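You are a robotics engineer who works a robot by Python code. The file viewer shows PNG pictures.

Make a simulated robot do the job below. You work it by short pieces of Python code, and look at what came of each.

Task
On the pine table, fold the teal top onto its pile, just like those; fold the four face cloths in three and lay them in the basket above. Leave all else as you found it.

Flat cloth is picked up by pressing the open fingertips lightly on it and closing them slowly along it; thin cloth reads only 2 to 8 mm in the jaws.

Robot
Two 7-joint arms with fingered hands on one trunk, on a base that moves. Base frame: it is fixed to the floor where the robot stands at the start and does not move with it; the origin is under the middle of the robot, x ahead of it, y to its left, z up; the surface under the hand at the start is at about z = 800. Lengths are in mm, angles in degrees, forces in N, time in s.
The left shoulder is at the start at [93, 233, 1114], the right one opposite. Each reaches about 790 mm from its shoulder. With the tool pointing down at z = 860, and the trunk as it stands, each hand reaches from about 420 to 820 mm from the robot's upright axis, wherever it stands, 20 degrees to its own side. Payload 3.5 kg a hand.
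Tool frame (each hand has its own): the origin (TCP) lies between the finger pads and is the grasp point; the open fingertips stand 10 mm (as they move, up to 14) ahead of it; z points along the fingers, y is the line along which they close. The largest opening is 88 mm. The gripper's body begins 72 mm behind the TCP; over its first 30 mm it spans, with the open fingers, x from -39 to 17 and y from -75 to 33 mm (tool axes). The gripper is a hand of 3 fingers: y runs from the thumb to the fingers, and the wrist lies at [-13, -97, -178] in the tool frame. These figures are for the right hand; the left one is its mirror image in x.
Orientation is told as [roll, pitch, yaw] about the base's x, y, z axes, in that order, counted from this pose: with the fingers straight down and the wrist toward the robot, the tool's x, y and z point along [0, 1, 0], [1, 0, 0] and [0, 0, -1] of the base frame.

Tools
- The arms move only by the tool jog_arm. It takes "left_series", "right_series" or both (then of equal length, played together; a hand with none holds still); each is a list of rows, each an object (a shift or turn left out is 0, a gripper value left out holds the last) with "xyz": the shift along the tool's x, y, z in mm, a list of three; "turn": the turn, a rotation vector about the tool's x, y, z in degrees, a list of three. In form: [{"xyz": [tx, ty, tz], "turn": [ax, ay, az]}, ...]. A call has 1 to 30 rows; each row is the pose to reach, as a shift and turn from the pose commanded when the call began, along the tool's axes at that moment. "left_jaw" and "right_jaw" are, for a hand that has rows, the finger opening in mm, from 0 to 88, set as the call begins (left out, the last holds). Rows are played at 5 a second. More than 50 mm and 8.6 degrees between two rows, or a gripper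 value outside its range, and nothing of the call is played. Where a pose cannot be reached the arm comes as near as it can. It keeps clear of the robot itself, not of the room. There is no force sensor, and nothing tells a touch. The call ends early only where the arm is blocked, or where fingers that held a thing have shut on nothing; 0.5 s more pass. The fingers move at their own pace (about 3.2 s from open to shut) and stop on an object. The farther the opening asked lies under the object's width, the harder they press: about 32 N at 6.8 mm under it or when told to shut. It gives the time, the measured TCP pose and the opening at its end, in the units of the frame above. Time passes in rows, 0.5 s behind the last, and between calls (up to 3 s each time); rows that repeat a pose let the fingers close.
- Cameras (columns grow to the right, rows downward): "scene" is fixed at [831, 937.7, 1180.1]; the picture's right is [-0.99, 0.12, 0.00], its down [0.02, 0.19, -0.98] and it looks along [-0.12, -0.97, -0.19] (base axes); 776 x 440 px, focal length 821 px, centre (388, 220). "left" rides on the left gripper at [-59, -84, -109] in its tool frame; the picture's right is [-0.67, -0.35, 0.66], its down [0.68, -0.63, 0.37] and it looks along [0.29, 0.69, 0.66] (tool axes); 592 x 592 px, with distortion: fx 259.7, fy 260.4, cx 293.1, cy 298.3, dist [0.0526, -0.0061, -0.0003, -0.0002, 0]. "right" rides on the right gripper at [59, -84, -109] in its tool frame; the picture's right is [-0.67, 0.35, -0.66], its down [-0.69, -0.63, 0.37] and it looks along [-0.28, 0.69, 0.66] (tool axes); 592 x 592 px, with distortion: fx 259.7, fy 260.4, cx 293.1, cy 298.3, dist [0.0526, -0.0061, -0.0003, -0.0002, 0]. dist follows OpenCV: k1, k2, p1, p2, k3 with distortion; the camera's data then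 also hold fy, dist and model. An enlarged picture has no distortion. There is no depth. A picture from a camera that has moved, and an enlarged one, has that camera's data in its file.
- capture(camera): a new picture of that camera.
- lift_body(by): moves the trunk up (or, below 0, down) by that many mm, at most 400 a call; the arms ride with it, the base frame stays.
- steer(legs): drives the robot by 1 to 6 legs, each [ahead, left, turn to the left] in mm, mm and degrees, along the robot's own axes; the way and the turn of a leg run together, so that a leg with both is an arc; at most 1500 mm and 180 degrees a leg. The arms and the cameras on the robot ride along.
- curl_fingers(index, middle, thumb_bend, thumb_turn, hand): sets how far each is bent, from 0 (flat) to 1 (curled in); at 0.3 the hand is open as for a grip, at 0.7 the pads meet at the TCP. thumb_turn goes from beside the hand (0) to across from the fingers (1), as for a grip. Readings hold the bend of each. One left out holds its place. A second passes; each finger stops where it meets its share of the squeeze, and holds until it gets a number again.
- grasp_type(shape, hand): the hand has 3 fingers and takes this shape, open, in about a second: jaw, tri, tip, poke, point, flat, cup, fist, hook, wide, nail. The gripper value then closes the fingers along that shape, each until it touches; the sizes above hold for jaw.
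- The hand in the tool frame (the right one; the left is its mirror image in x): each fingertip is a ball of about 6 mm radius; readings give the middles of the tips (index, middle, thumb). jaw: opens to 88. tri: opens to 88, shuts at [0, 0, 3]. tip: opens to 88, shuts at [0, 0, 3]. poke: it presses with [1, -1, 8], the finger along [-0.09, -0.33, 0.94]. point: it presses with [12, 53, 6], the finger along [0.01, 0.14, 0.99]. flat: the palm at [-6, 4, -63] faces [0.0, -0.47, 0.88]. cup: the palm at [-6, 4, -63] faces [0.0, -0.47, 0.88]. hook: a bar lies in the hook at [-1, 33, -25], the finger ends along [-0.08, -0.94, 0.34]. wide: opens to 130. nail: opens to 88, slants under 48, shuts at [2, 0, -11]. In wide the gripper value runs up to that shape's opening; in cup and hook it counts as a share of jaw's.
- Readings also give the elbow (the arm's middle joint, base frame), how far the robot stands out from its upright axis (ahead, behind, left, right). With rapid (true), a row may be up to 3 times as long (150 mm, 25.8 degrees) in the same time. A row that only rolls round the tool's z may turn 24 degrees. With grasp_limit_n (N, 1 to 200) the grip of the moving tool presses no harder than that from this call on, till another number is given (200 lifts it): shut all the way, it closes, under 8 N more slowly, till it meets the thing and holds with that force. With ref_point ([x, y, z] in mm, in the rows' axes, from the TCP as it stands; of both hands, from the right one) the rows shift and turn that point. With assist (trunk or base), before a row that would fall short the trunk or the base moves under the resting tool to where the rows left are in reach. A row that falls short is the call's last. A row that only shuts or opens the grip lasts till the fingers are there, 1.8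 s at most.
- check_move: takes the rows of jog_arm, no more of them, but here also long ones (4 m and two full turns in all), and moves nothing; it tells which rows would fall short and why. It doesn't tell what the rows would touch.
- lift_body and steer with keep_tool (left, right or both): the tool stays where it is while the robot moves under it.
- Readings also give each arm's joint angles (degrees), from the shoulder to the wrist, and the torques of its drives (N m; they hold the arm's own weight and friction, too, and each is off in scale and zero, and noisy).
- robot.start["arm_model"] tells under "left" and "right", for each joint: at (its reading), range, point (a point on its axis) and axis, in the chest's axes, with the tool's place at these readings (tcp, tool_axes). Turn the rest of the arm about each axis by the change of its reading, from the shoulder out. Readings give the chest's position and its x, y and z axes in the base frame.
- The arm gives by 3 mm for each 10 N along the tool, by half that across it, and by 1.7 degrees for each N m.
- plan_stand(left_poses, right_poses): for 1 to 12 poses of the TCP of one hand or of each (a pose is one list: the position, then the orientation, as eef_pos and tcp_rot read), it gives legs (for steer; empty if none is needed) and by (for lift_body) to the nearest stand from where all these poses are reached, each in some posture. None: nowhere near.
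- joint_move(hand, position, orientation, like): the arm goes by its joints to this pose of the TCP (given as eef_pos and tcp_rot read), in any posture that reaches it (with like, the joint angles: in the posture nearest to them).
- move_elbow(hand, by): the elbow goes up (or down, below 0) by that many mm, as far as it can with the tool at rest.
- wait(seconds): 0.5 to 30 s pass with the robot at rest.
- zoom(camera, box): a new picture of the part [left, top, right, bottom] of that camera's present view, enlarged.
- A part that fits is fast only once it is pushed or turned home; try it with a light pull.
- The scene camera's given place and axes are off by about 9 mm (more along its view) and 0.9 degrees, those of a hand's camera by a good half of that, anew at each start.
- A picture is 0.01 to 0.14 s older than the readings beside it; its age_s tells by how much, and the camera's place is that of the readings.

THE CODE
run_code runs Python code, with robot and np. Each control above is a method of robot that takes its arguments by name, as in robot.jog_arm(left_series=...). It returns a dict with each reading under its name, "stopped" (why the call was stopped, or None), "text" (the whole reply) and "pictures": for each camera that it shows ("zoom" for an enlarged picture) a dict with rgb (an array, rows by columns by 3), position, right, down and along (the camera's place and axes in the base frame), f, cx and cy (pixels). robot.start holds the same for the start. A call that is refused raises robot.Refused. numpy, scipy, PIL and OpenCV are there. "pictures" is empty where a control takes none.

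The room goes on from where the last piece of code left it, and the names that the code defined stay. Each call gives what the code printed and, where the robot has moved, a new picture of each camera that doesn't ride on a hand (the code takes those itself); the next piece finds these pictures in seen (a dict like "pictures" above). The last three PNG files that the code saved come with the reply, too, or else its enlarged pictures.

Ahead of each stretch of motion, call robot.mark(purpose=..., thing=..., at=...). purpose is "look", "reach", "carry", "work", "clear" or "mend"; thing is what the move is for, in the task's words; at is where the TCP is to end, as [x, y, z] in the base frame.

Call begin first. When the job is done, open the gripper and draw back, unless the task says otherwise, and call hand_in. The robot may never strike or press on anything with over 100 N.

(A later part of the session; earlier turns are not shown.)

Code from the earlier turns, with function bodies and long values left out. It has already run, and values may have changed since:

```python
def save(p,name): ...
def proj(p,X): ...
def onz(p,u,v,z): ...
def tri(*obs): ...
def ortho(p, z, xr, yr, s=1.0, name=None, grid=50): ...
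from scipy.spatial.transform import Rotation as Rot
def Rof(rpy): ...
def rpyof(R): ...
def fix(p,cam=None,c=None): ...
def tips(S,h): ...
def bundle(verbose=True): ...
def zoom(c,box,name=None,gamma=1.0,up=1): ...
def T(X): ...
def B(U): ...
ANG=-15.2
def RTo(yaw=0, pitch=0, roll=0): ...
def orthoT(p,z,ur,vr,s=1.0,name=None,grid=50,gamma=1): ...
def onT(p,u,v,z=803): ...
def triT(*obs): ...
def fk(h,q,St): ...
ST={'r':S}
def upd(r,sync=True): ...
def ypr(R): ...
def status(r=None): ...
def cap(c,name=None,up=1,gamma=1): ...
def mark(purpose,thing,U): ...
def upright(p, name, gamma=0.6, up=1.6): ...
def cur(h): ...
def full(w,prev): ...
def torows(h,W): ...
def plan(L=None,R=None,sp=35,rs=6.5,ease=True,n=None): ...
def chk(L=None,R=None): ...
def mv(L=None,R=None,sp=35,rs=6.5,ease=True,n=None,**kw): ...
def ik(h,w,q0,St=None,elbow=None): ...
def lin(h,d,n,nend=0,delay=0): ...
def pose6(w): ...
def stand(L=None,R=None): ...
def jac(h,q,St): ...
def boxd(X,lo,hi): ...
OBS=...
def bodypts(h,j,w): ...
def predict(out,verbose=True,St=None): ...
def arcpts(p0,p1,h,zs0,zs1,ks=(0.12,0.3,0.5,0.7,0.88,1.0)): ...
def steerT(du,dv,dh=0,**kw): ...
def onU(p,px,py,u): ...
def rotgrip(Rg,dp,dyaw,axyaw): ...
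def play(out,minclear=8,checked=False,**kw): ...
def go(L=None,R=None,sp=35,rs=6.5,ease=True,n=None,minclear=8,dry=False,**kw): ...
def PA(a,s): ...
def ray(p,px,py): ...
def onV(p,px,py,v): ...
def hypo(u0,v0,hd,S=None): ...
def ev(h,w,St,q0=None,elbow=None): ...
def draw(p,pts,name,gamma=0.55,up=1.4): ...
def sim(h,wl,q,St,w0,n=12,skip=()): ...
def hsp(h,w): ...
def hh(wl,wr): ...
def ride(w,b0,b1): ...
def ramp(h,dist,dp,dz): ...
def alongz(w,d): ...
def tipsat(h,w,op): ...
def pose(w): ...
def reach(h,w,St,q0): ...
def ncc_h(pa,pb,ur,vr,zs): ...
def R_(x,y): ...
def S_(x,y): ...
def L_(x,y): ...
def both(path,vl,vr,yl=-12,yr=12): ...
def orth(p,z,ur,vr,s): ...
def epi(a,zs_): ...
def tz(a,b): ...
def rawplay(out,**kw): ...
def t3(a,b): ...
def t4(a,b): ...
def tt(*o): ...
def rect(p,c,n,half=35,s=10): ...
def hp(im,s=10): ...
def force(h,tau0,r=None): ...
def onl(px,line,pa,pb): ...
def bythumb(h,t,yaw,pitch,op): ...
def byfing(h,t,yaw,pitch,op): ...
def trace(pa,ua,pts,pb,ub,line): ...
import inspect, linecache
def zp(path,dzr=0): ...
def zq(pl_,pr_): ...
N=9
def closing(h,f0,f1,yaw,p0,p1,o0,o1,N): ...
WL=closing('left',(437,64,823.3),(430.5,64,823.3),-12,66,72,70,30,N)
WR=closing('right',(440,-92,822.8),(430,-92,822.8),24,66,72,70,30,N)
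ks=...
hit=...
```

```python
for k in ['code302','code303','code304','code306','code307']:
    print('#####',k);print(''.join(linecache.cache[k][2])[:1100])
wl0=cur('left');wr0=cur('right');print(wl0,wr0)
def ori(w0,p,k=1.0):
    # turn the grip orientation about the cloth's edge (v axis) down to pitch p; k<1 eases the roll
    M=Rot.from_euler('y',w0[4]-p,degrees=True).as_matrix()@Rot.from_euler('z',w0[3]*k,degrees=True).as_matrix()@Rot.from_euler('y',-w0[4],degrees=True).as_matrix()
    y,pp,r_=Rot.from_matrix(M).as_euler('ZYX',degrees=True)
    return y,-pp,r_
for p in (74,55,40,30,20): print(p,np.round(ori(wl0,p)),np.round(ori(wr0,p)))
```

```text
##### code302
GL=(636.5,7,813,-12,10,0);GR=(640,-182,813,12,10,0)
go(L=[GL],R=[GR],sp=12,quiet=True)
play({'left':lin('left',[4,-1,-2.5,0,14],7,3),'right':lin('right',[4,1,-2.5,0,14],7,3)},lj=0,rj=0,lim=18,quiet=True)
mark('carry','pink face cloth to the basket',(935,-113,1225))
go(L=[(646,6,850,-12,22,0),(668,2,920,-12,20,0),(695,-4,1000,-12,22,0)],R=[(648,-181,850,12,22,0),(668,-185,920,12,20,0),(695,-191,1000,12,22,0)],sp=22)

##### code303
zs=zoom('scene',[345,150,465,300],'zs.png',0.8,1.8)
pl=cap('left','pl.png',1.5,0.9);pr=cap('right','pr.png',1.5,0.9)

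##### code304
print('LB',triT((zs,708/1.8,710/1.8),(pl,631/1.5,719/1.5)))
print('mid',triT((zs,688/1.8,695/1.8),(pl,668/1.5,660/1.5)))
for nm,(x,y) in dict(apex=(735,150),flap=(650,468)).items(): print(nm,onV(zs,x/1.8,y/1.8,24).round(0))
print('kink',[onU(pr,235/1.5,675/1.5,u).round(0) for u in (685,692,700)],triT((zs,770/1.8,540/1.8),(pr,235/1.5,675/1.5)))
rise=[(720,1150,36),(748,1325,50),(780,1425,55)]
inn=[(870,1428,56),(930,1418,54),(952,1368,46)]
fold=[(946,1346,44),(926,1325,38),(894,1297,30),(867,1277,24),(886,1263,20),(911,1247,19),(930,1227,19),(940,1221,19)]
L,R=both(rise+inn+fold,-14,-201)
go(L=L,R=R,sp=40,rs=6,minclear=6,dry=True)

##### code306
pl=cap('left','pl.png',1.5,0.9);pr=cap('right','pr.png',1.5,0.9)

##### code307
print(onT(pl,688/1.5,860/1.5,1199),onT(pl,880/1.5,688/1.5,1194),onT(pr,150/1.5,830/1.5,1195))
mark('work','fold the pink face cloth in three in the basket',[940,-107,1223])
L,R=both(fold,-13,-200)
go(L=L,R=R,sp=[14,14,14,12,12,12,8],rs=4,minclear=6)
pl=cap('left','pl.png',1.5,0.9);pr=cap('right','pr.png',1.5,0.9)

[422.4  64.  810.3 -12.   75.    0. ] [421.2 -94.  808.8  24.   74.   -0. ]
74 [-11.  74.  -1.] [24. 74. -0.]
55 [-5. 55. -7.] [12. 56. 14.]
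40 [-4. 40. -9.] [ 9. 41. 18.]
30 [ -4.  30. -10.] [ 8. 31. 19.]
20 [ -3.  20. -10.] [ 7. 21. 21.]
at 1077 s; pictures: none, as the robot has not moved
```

```python
mark('carry','yellow and purple face cloths to the basket',[900,-113,1230])
def wp(u,z,p,vl,vr,dzr=0,dur=0,k=1.0):
    return (u,vl,z,*ori(wl0,p+1,k)),(u+dur,vr,z+dzr,*ori(wr0,p,k))
def W2(path,vl,vr,**kw):
    o=[wp(*q,vl,vr,**kw) for q in path];return [a for a,b in o],[b for a,b in o]
L,R=W2([(420,822,73),(424,850,68),(432,876,62)],64,-94)
go(L=L,R=R,sp=[7,12,12],rs=4,quiet=True,minclear=0)
for h in ('left','right'): print([np.round(T(t),1) for t in tips(ST['r'],h)],ST['r'][h+'_grip_width'])
pl=cap('left','pl.png',1.5,0.6); pr=cap('right','pr.png',1.5,0.6); zs=zoom('scene',[480,215,700,370],'zs.png',0.8,1.5)
```

```text
left clear {'table': 68} end elbow [ 71. 350. 904.] q [ 16  33 -51 109 -64 -55 119] lim 20 err 0
right clear {'table': 62} end elbow [ -16. -290.  862.] q [ -1   6 -21 106 -19   3  25] lim 22 err 0
[array([439.3,  55.3, 881.7]), array([442.1,  70.6, 883.1]), array([430.4,  63.1, 864.6])] 5.5
[array([440.2, -86.4, 888. ]), array([444.7, -99.5, 885.1]), array([432. , -93.5, 869.7])] 12.2
at 1080 s; pictures: scene, pl.png, pr.png, zs.png
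```

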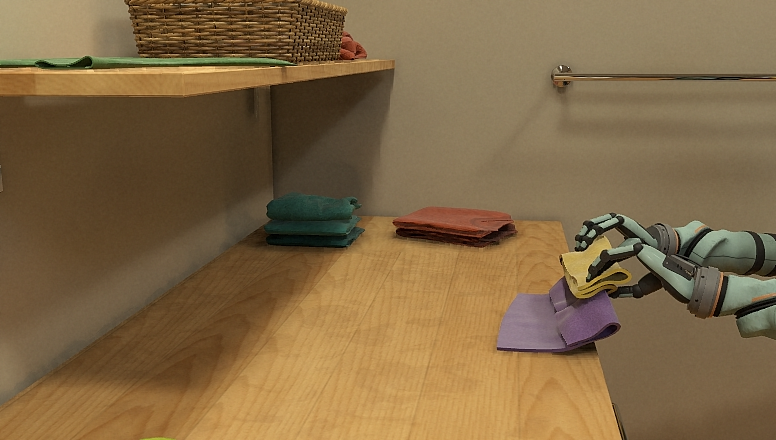

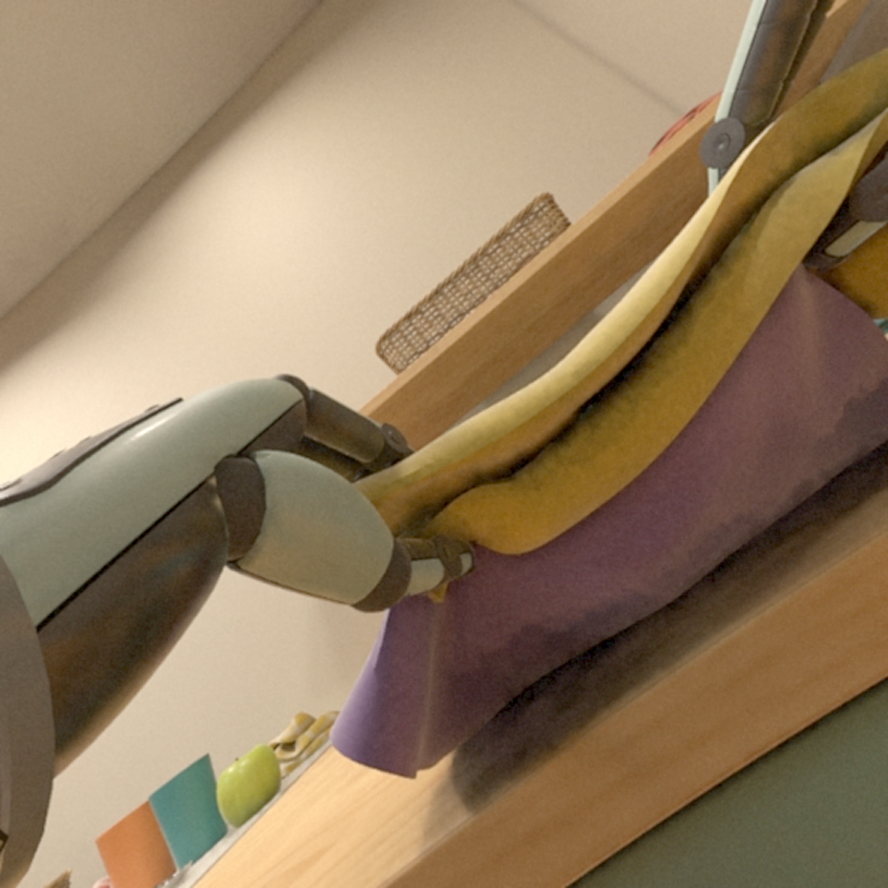

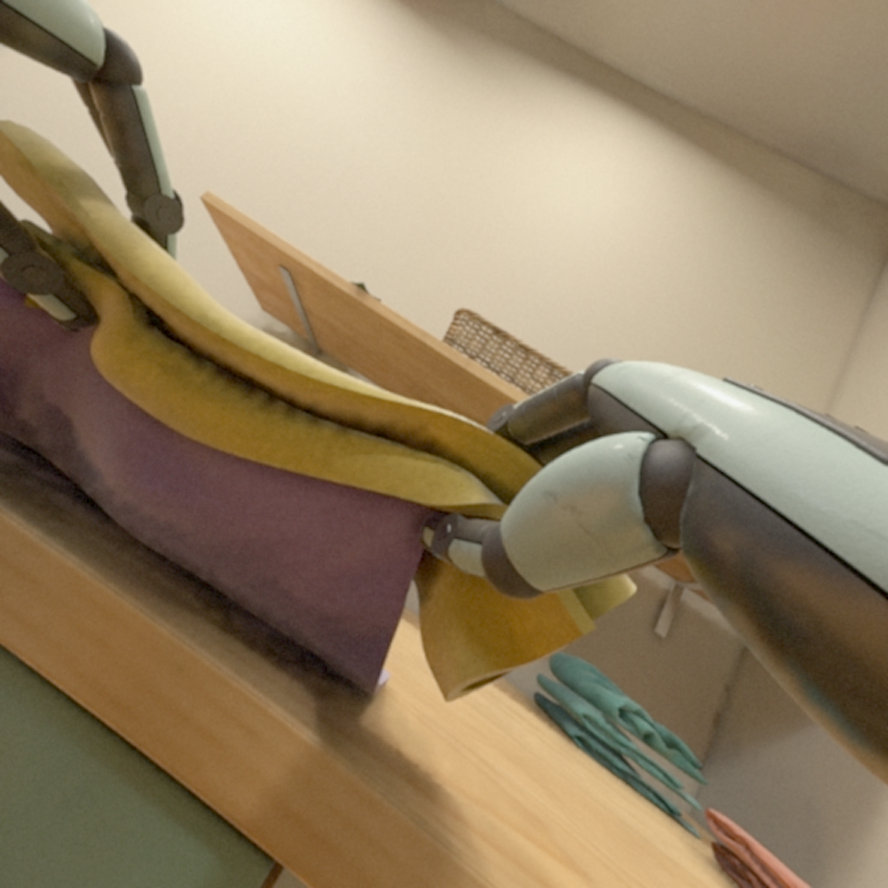

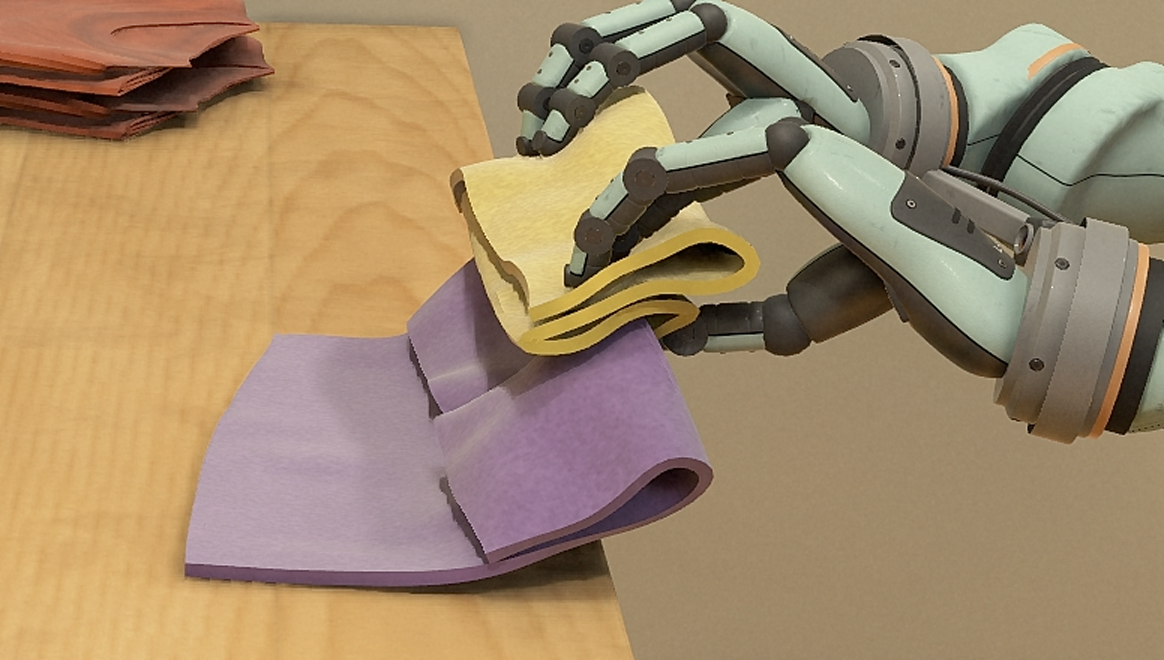

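```python
L,R=W2([(452,918,54),(482,955,46),(515,990,40)],64,-95)
go(L=L,R=R,sp=16,rs=4,quiet=True,minclear=0)
for h in ('left','right'): print([np.round(T(t),1) for t in tips(ST['r'],h)],ST['r'][h+'_grip_width'])
pl=cap('left','pl.png',1.5,0.6); pr=cap('right','pr.png',1.5,0.6); zs=zoom('scene',[400,150,680,360],'zs.png',0.8,1.5)
```

```text
left clear {'table': 111} end elbow [188. 349. 965.] q [ 39  36 -38 118  11 -71  83] lim 23 err 0
right clear {'table': 105} end elbow [ 144. -328.  902.] q [ 28  16 -18 115  22 -57  45] lim 26 err 0
[array([522.9,  56.1, 992.6]), array([527.1,  70.2, 991.1]), array([507.3,  63.4, 978.2])] 4.6
[array([527.3, -86.1, 997.8]), array([529.6, -99.7, 993.8]), array([513.3, -93.9, 985.2])] 11.9
at 1083 s; pictures: scene, pl.png, pr.png, zs.png
```

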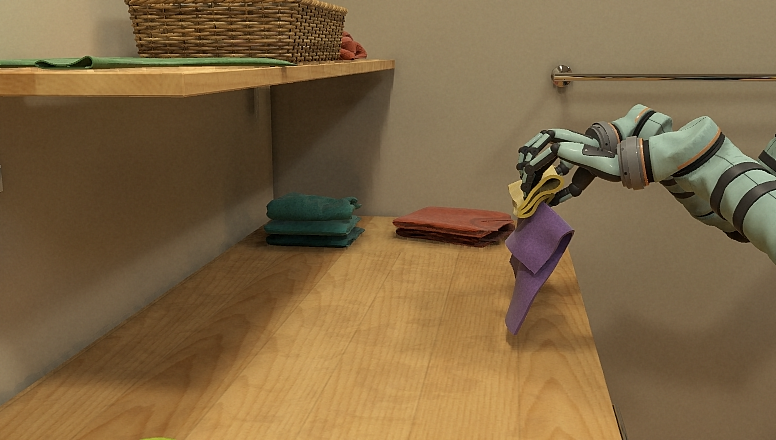

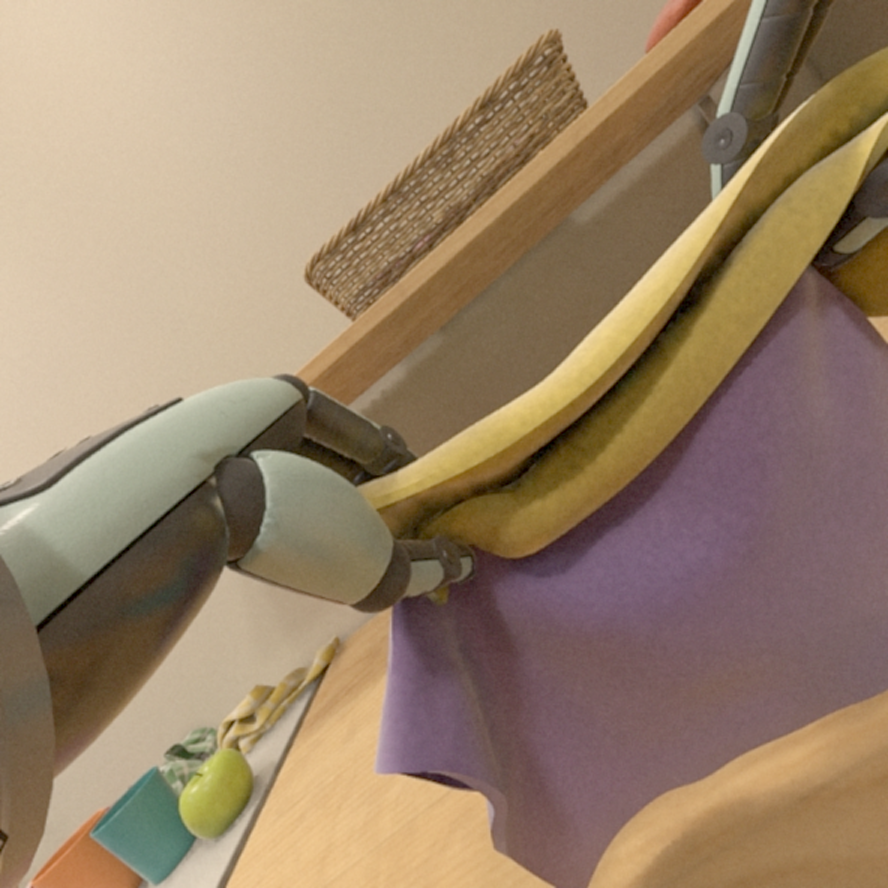

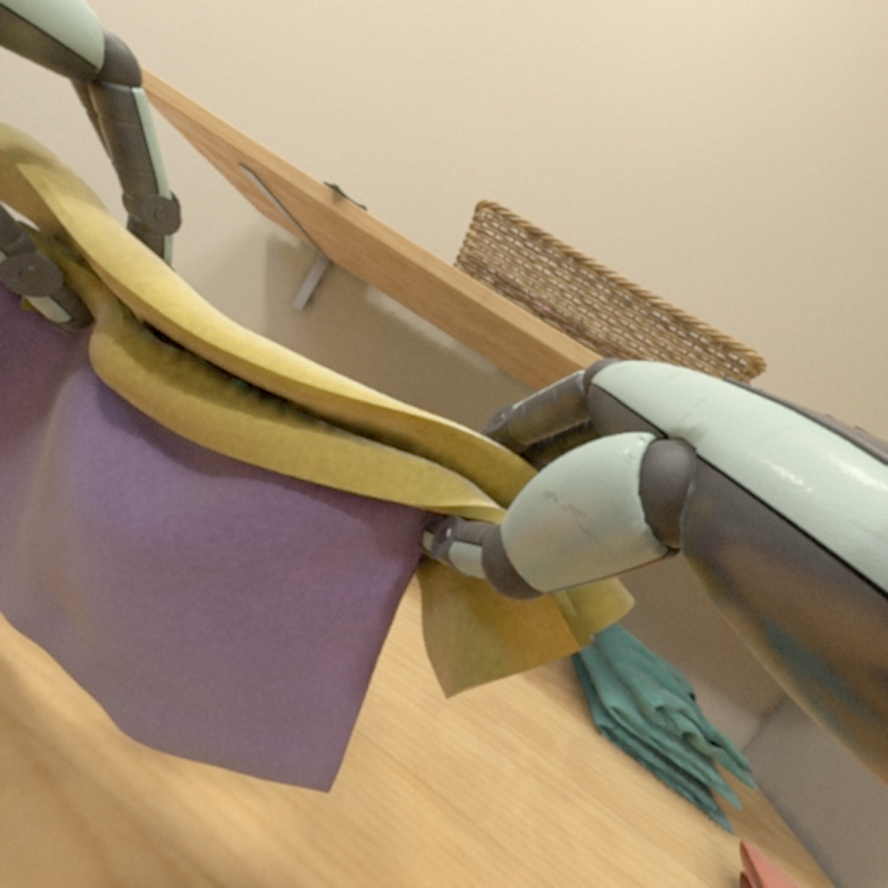

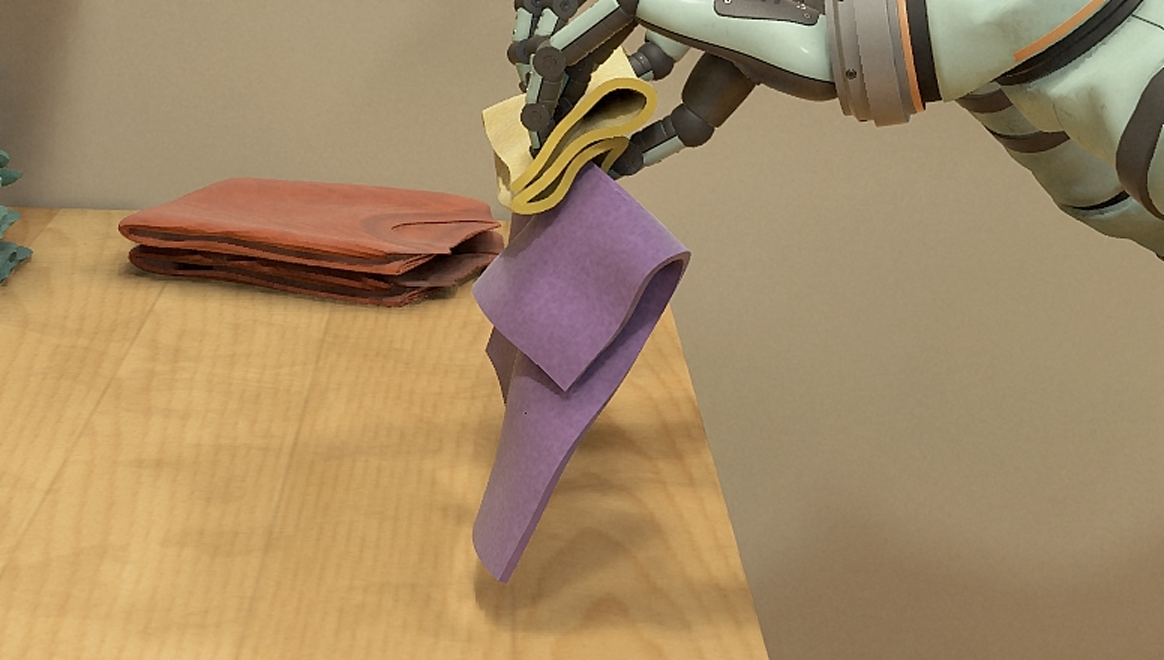

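```python
print('crease left end',tt((zs,688,254),(pl,378,770)))
print('bottom right',tt((zs,487,350),(pr,329,791)),[onV(pr,329/1.5,791/1.5,v) for v in (-100,-105,-110)],[onU(pr,329/1.5,791/1.5,u) for u in (520,530,540)])
print('bottom left',[onV(zs,503/1.5,580/1.5,v) for v in (50,70,90)],'flap left',[onV(zs,566/1.5,390/1.5,v) for v in (90,110)])
trace(pr,1.5,[(270,780),(205,763),(125,735),(70,675),(10,625)],pl,1.5,[(590,885),(610,850),(660,795),(720,768),(760,742),(830,718),(886,695)])
print('yellow right far',[onV(pr,448/1.5,696/1.5,v) for v in (-140,-150)],[onU(pr,448/1.5,696/1.5,u) for u in (535,545,555)])
print('yellow left', [onV(zs,x/1.5,y/1.5,82) for x,y in [(520,210),(650,90)]])
```

```text
crease left end (array([470.2, 109.6, 957.4]), array([0.5, 0.5]))
bottom right (array([ 545.3, -119.1,  854. ]), array([2.3, 2.3])) [array([ 432.8, -100. ,  965.1]), array([ 462.6, -105. ,  934.8]), array([ 492.4, -110. ,  904.6])] [array([ 520. , -114.6,  876.5]), array([ 530. , -116.3,  866.3]), array([ 540. , -118. ,  856.2])]
bottom left [array([537.3,  50. , 795.9]), array([537.5,  70. , 802.9]), array([537.8,  90. , 810. ])] flap left [array([514.8,  90. , 893.7]), array([515.5, 110. , 899.1])]
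(270, 780) [ 118.1  -82.7 1317. ] 16.6
(205, 763) [-513.6 -223.6 2064.9] 0.6
(125, 735) [589.6  -7.7 754.9] 0.2
(70, 675) [617.   58.1 730.1] 0.0
(10, 625) [585.   86.7 771.2] 0.2
yellow right far [array([ 549.7, -140. ,  916.7]), array([ 585., -150.,  895.])] [array([ 535. , -135.8,  925.8]), array([ 545. , -138.7,  919.6]), array([ 555. , -141.5,  913.5])]
yellow left [array([536.1,  82. , 967.3]), array([ 485.9,   82. , 1018.4])]
at 1083 s; pictures: none, as the robot has not moved
```

```python
S=ST['r']
rise=[(505,1150,42),(500,1325,50),(525,1452,56)]
L,R=W2(rise,64,-95)
o=go(L=L,R=R,sp=40,dry=True)
qs={};ws={}
for h,W in (('left',L),('right',R)): qs[h],ws[h]=sim(h,W,S[h+'_joint angles'],S,cur(h))
inn=[(850,1452,56),(878,1420,50),(878,1372,42),(900,1335,36),(945,1295,30),(972,1268,26),(945,1266,28),(918,1250,32),(905,1236,34)]
for v0 in (-110,):
    St=hypo(200,v0,0,S)
    Li,Ri=W2(inn,-32,-191)
    for h,W in (('left',Li),('right',Ri)):
        q=qs[h];w=ws[h]+np.array([249,-96,0,0,0,0])
        for w1 in W: q,w=sim(h,[w1],q,St,w)
print([hh(a,b) for a,b in zip(Li,Ri)])
```

```text
left clear {} end elbow [ 310.  274. 1225.] q [ 95  36 -16  98  52 -98  68] lim 18 err 0
right clear {} end elbow [ 324. -262. 1188.] q [ 92  19   2  96  50 -98  52] lim 20 err 0
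left [ 525.   64. 1452.   -6.   57.   -7.] {} elbow [ 310.  275. 1226.] q [ 96  36 -16  98  53 -98  69] lim 18 err 0
right [ 525.  -95. 1452.   12.   57.   13.] {} elbow [ 324. -263. 1188.] q [ 92  20   2  96  51 -98  52] lim 20 err 0
left [ 850.  -32. 1452.   -6.   57.   -7.] {} elbow [ 563.  172. 1238.] q [ 99  33 -21  79  44 -79  60] lim 48 err 0
left [ 878.  -32. 1420.   -5.   51.   -8.] {} elbow [ 565.  165. 1236.] q [ 99  31 -22  73  46 -78  58] lim 54 err 0
left [ 878.  -32. 1372.   -4.   43.   -9.] {} elbow [ 567.  167. 1218.] q [ 96  31 -22  75  51 -85  61] lim 53 err 0
left [ 900.  -32. 1335.   -4.   37.   -9.] {} elbow [ 569.  159. 1213.] q [ 95  29 -22  68  53 -84  58] lim 52 err 0
left [ 945.  -32. 1295.   -4.   31.  -10.] {'bfront': 75, 'bleft': 82} elbow [ 569.  133. 1227.] q [ 99  25 -24  49  54 -75  49] lim 47 err 0
left [ 972.  -32. 1268.   -3.   27.  -10.] {'bfront': 58, 'bleft': 63} elbow [ 563.  101. 1252.] q [105  21 -24  29  55 -65  38] lim 27 err 0
left [ 945.  -32. 1266.   -4.   29.  -10.] {'bfront': 50, 'bleft': 58} elbow [ 571.  138. 1209.] q [ 96  25 -24  52  54 -76  51] lim 30 err 0
left [ 918.  -32. 1250.   -4.   33.  -10.] {'bfront': 30, 'bleft': 40} elbow [ 569.  166. 1167.] q [ 87  28 -24  70  50 -80  59] lim 48 err 0
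left [ 905.  -32. 1236.   -4.   35.   -9.] {'bfront': 21, 'bleft': 33} elbow [ 566.  178. 1145.] q [ 83  29 -24  78  48 -81  62] lim 51 err 0
right [ 850. -191. 1452.   12.   57.   13.] {} elbow [ 570. -351. 1203.] q [ 95  22   2  78  47 -79  38] lim 43 err 0
right [ 878. -191. 1420.   10.   51.   15.] {} elbow [ 571. -348. 1203.] q [ 95  21   2  71  48 -78  37] lim 44 err 0
right [ 878. -191. 1372.    9.   43.   17.] {} elbow [ 571. -348. 1182.] q [ 91  20   2  73  51 -86  42] lim 42 err 0
right [ 900. -191. 1335.    8.   37.   18.] {} elbow [ 571. -345. 1180.] q [ 91  19   2  67  52 -85  41] lim 42 err 0
right [ 945. -191. 1295.    8.   31.   19.] {'bfront': 70, 'bright': 71} elbow [ 570. -335. 1205.] q [ 96  19   1  47  52 -76  33] lim 41 err 0
right [ 972. -191. 1268.    7.   27.   20.] {'bfront': 54, 'bright': 51} elbow [ 564. -320. 1248.] q [104  19   1  25  52 -65  22] lim 22 err 0
right [ 945. -191. 1266.    7.   29.   20.] {'bfront': 44, 'bright': 46} elbow [ 571. -337. 1185.] q [ 92  18   1  50  52 -77  34] lim 26 err 0
right [ 918. -191. 1250.    8.   33.   19.] {'bfront': 23, 'bright': 26} elbow [ 567. -349. 1130.] q [ 82  17   1  68  50 -81  39] lim 40 err 0
right [ 905. -191. 1236.    8.   35.   19.] {'bfront': 12, 'bright': 15} elbow [ 561. -354. 1103.] q [ 77  17   0  76  49 -81  40] lim 39 err 0
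[(87, 17, 17, 'shelf', 275), (87, 17, 17, 'shelf', 245), (87, 17, 17, 'shelf', 201), (87, 17, 17, 'shelf', 166), (87, 17, 17, 'shelf', 126), (87, 17, 17, 'shelf', 100), (87, 17, 17, 'shelf', 98), (87, 17, 17, 'shelf', 81), (87, 17, 17, 'shelf', 67)]
at 1083 s; pictures: scene
```

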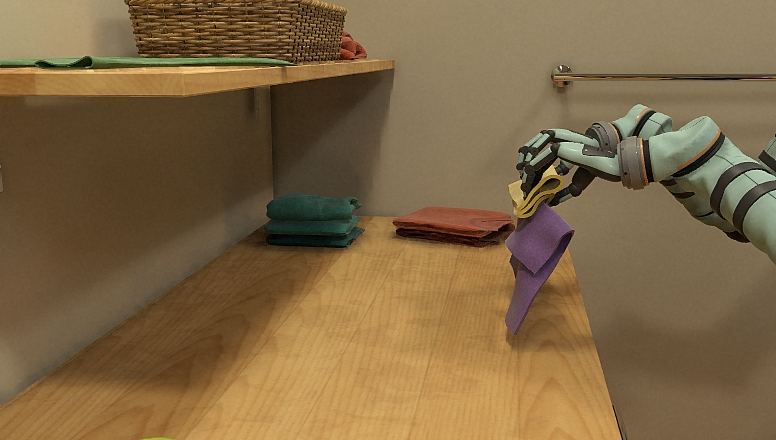

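```python
L,R=W2([(505,1150,42),(500,1325,50),(522,1450,55)],58,-101)
go(L=L,R=R,sp=[36,40,34],rs=5,quiet=True)
x,y,hd=ST['r']['robot x, y, heading'];b=T([x,y,0]);print(b)
r=steerT(199-b[0],-98-b[1],-(hd-ANG))
for h in ('left','right'): print([np.round(T(t),1) for t in tips(ST['r'],h)],ST['r'][h+'_grip_width'])
pl=cap('left','pl.png',1.5,0.7); pr=cap('right','pr.png',1.5,0.7)
```

```text
left clear {} end elbow [ 312.  266. 1225.] q [  96   34  -16   98   53 -101   69] lim 18 err 0
right clear {} end elbow [ 324. -267. 1188.] q [  92   20    2   96   52 -100   53] lim 20 err 0
[-48.9 -31.8   0. ]
t 1093.0 stopped None base [203.2 -98.7] 0.1 chest [ 214.   -98.4 1166.3] bow 7.1 travel [-243.0, 212.0] out [600.0, 260.0, 360.0, 310.0]
  left [ 774.7  -14.5 1448.9] [-5.7 56.1 -7.1] w 3.5 elbow [ 563.7  194.6 1227. ] q [  96   34  -15   98   53 -102   70]
  right [ 774.1 -172.4 1449.1] [11.  55.6 13.7] w 12.2 elbow [ 571.4 -341.1 1192. ] q [  93   21    1   97   53 -100   55]
[array([ 780.8,  -23.6, 1453.9]), array([ 785. ,   -7.7, 1454.2]), array([ 770.5,  -15.1, 1436.7])] 3.5
[array([ 782. , -164. , 1459.7]), array([ 786.5, -177.5, 1456.6]), array([ 772.5, -172.1, 1443.7])] 12.2
at 1094 s; pictures: scene, pl.png, pr.png
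```

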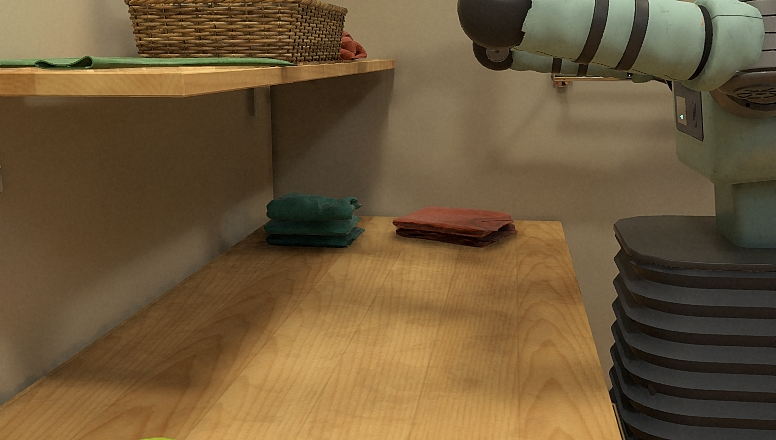

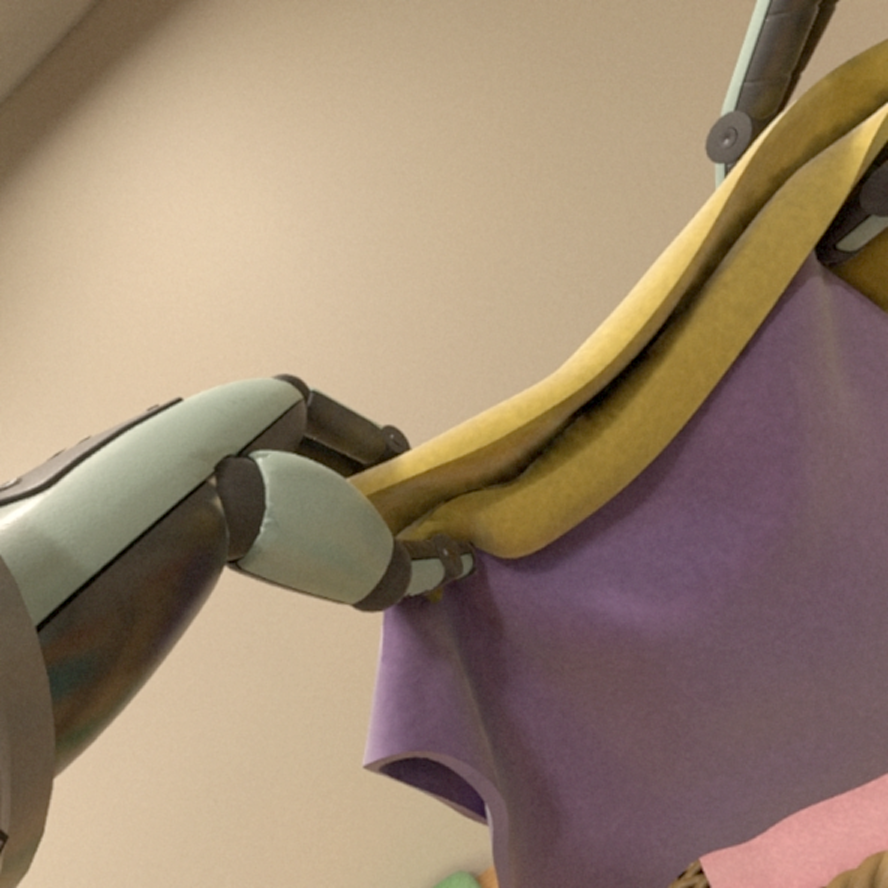

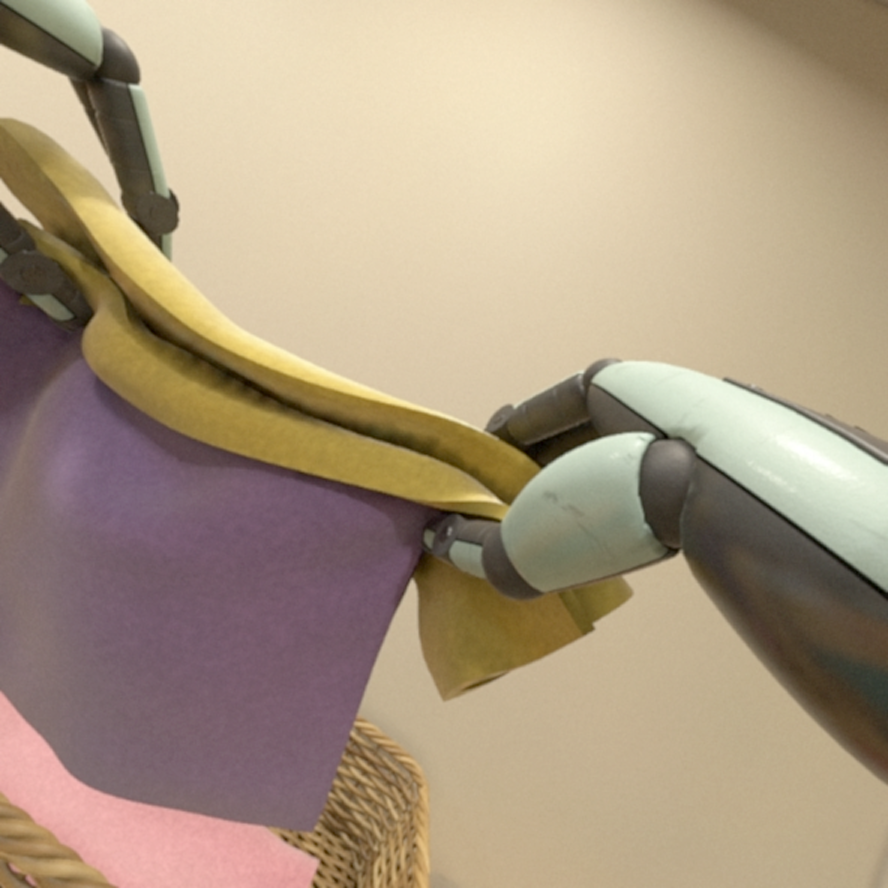

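```python
L,R=W2([(835,1448,54),(860,1425,47),(860,1385,40)],-20,-179)
go(L=L,R=R,sp=[24,18,14],rs=4,quiet=True)
for h in ('left','right'): print([np.round(T(t),1) for t in tips(ST['r'],h)],ST['r'][h+'_grip_width'])
pl=cap('left','pl.png',1.5,0.7); pr=cap('right','pr.png',1.5,0.7)
```

```text
left clear {} end elbow [ 570.  173. 1224.] q [ 97  30 -19  77  55 -93  63] lim 50 err 0
right clear {} end elbow [ 574. -339. 1193.] q [ 93  21   1  76  55 -93  48] lim 44 err 0
[array([ 866.2,  -29.6, 1387.2]), array([ 870.5,  -13.1, 1386.7]), array([ 852.1,  -20.2, 1373.8])] 3.2
[array([ 869.5, -170.3, 1393.7]), array([ 873.1, -183.8, 1389.6]), array([ 855. , -179.5, 1380.1])] 11.9
at 1100 s; pictures: scene, pl.png, pr.png
```

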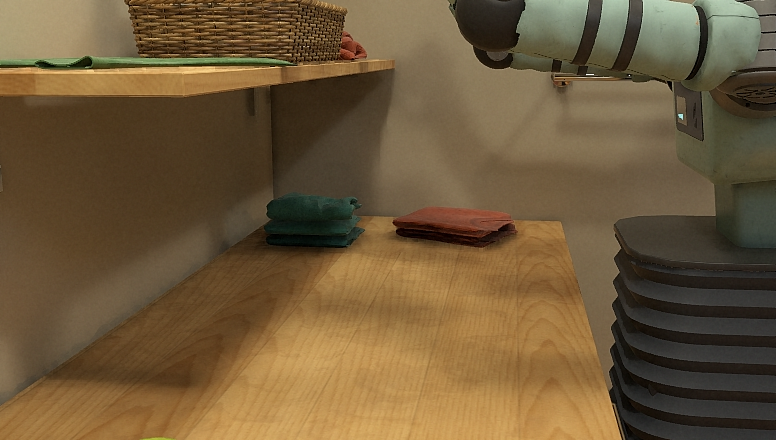

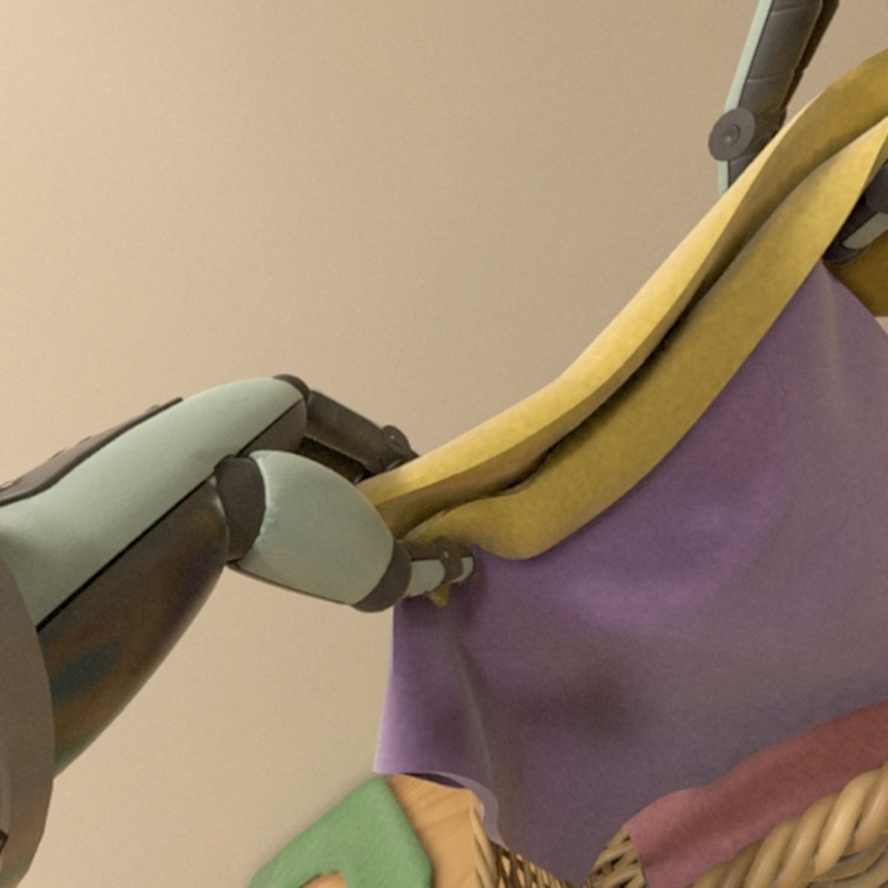

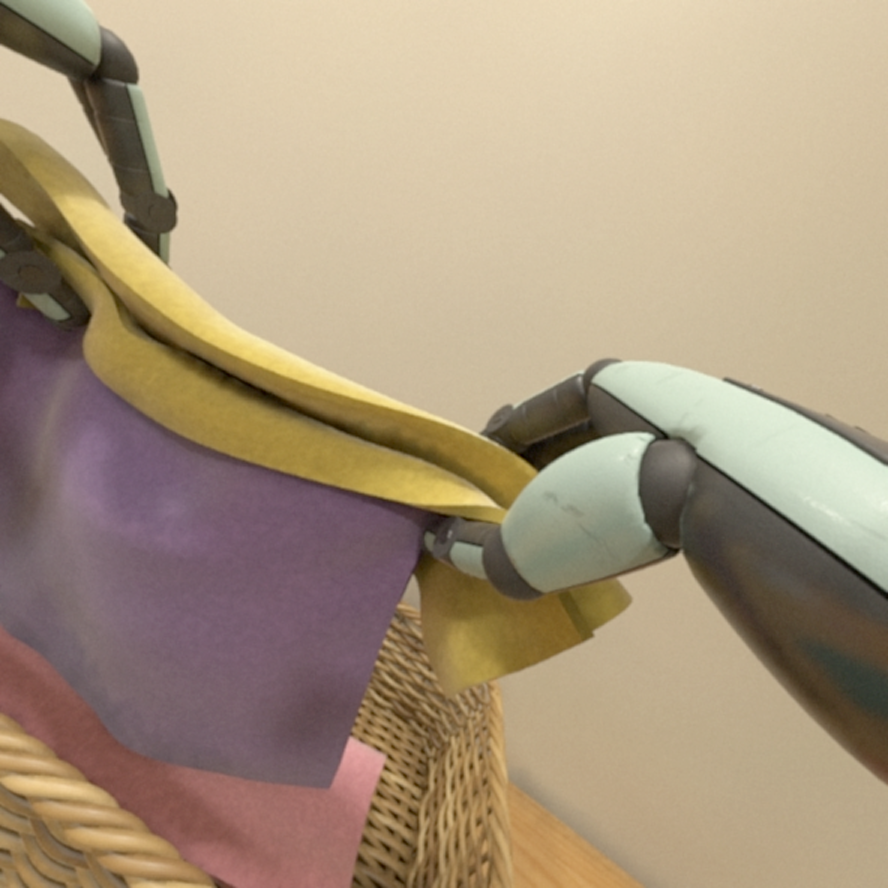

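```python
mark('work','fold the purple face cloth in three in the basket',[905,-111,1235])
def W3(path):
    o=[wp(u,z+dl,p,vl,vl-159,dzr=-dl) for u,z,p,vl,dl in path];return [a for a,b in o],[b for a,b in o]
L,R=W3([(868,1350,37,-23,7),(902,1322,32,-28,7),(938,1293,27,-32,6)])
go(L=L,R=R,sp=12,rs=4,quiet=True)
for h in ('left','right'): print([np.round(T(t),1) for t in tips(ST['r'],h)],ST['r'][h+'_grip_width'])
pl=cap('left','pl.png',1.5,0.7); pr=cap('right','pr.png',1.5,0.7)
```

```text
left clear {'bfront': 85, 'bleft': 91} end elbow [ 570.  130. 1235.] q [101  23 -21  47  54 -79  50] lim 45 err 0
right clear {'bfront': 73, 'bright': 74} end elbow [ 572. -332. 1205.] q [ 95  21   1  49  55 -81  36] lim 43 err 0
[array([ 943.4,  -41.6, 1301.1]), array([ 948.9,  -25.2, 1299.1]), array([ 928.1,  -32.3, 1290.6])] 3.2
[array([ 947.3, -182.7, 1299.1]), array([ 950.1, -196.7, 1295.7]), array([ 931.5, -191.6, 1289.3])] 11.6
at 1104 s; pictures: scene, pl.png, pr.png
```

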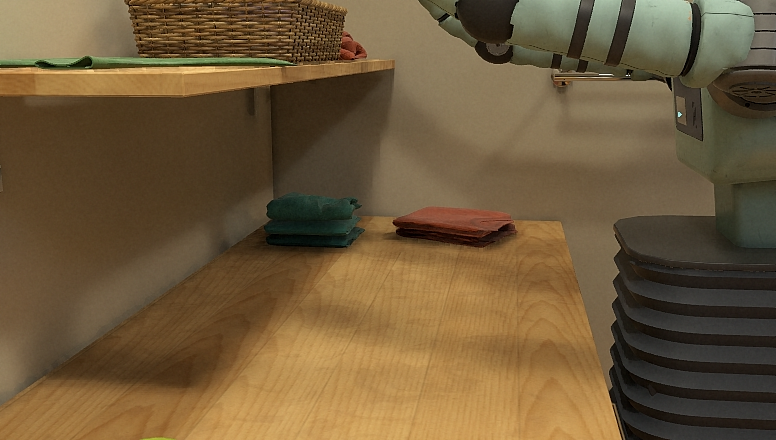

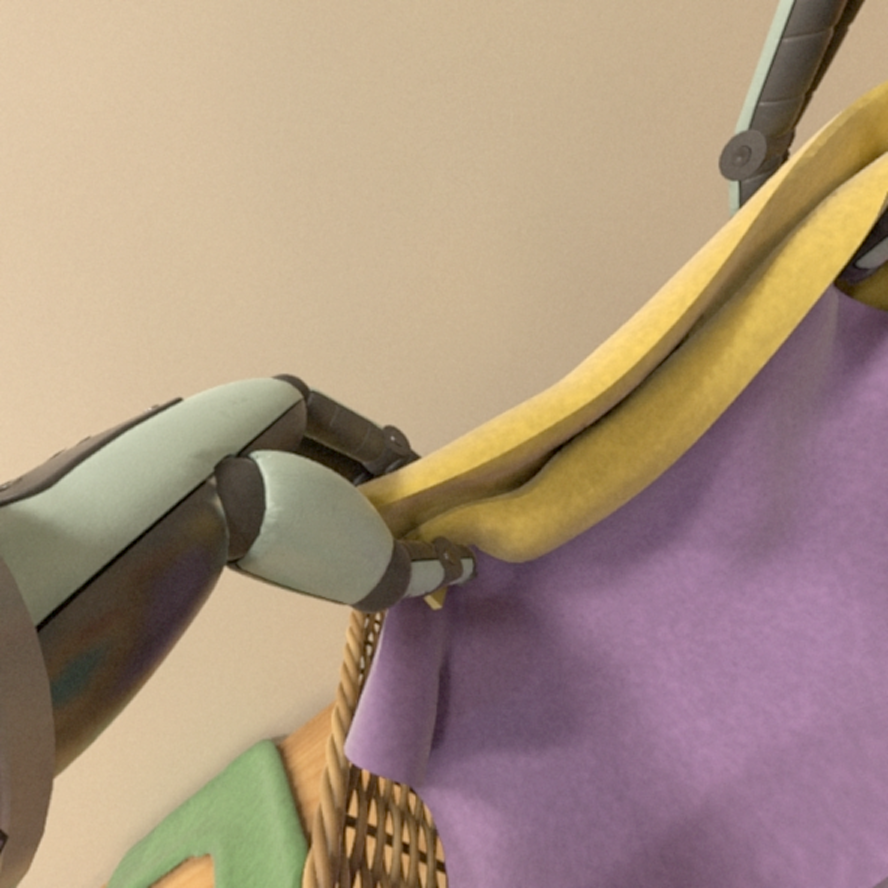

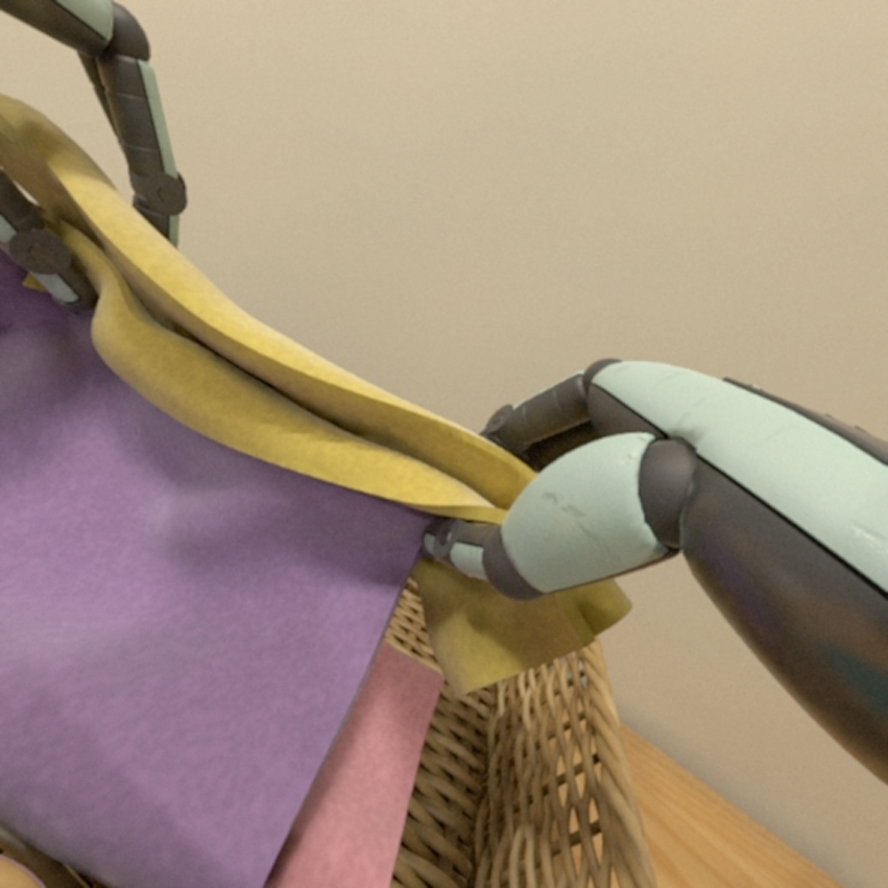

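```python
for z in (1200,1208,1216):
    print(z,'hem',[onT(pr,x/1.5,y/1.5,z) for x,y in [(2,815),(50,850),(105,885)]],onT(pl,870/1.5,882/1.5,z),'right hem',[onT(pr,x/1.5,y/1.5,z) for x,y in [(265,885),(300,810)]])
print('pink right end',[onT(pr,x/1.5,y/1.5,1208) for x,y in [(443,675),(415,770),(388,885),(385,642)]])
print('left hem',[onT(pl,x/1.5,y/1.5,1205) for x,y in [(447,885),(442,840)]],'crease end',[onV(pl,345/1.5,752/1.5,v) for v in (5,15,25)])
z1=zoom('left',[190,380,400,590],'z1.png',0.7,1.4)
z2=zoom('right',[0,400,192,592],'z2.png',0.7,1.4)
```

```text
1200 hem [array([ 857.4, -138.3, 1200. ]), array([ 857.9, -153.1, 1200. ]), array([ 859.2, -169. , 1200. ])] [ 859.1  -70.1 1200. ] right hem [array([ 876.4, -203.9, 1200. ]), array([ 894.3, -202.8, 1200. ])]
1208 hem [array([ 854.8, -140.7, 1208. ]), array([ 855.3, -154.7, 1208. ]), array([ 856.5, -169.9, 1208. ])] [ 856.4  -69.9 1208. ] right hem [array([ 872.9, -203. , 1208. ]), array([ 889.8, -202. , 1208. ])]
1216 hem [array([ 852.1, -143.1, 1216. ]), array([ 852.6, -156.4, 1216. ]), array([ 853.8, -170.7, 1216. ])] [ 853.7  -69.7 1216. ] right hem [array([ 869.3, -202.1, 1216. ]), array([ 885.4, -201.1, 1216. ])]
pink right end [array([ 968. , -233.7, 1208. ]), array([ 921.8, -233.7, 1208. ]), array([ 889.7, -235.7, 1208. ]), array([ 962.5, -200.5, 1208. ])]
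left hem [array([ 902.5,   47.1, 1205. ]), array([ 915.5,   47.5, 1205. ])] crease end [array([ 876.2,    5. , 1300.8]), array([ 886.5,   15. , 1291.7]), array([ 896.7,   25. , 1282.7])]
at 1105 s; pictures: z1.png, z2.png
```

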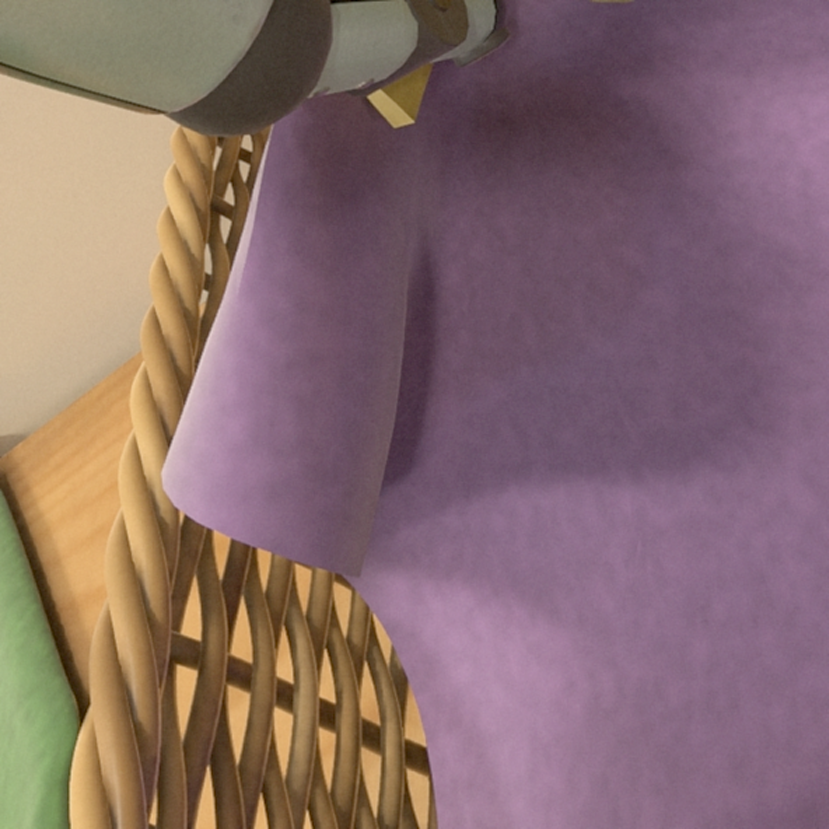

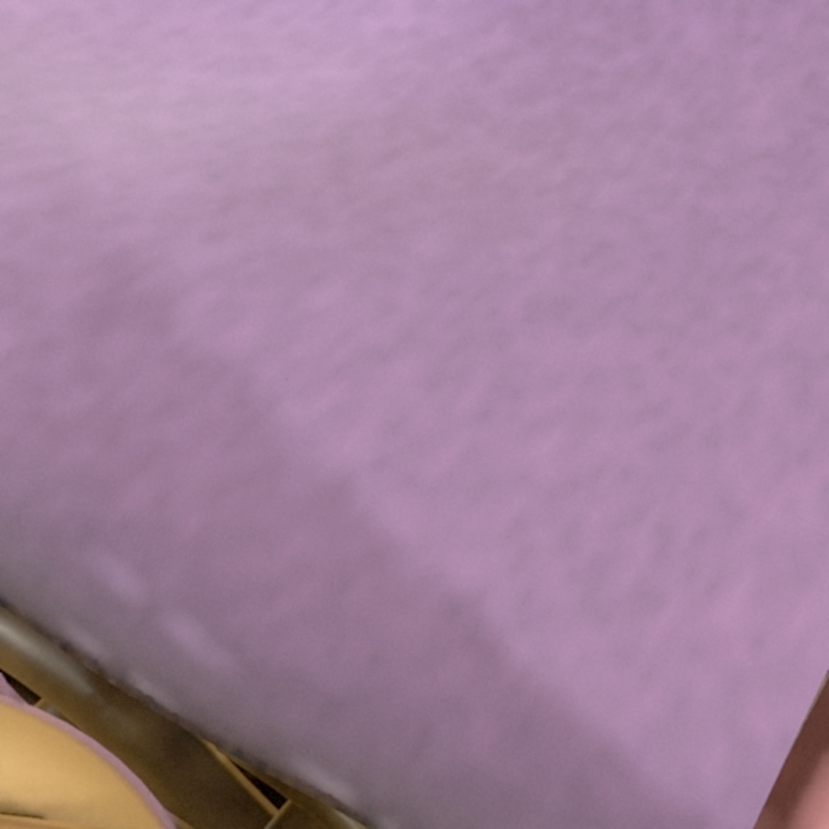

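```python
L,R=W3([(955,1296,30,-32,6),(971,1295,33,-32,6),(973,1278,32,-32,6)])
go(L=L,R=R,sp=9,rs=4,quiet=True)
for h in ('left','right'): print([np.round(T(t),1) for t in tips(ST['r'],h)],ST['r'][h+'_grip_width'])
pl=cap('left','pl.png',1.5,0.7); pr=cap('right','pr.png',1.5,0.7)
```

```text
left clear {'back': 99, 'bfront': 61, 'bback': 119, 'bleft': 68} end elbow [ 570.  119. 1234.] q [102  21 -23  38  48 -64  43] lim 35 err 0
right clear {'back': 96, 'bfront': 52, 'bback': 111, 'bright': 51} end elbow [ 572. -327. 1212.] q [ 97  20  -1  39  52 -65  24] lim 35 err 0
[array([ 978. ,  -41.4, 1286.1]), array([ 983.6,  -25. , 1284.6]), array([ 963.6,  -32.1, 1274.4])] 2.9
[array([ 982.8, -182.7, 1284.9]), array([ 985.9, -196.6, 1281.8]), array([ 968. , -191.6, 1273.7])] 11.6
at 1108 s; pictures: scene, pl.png, pr.png
```

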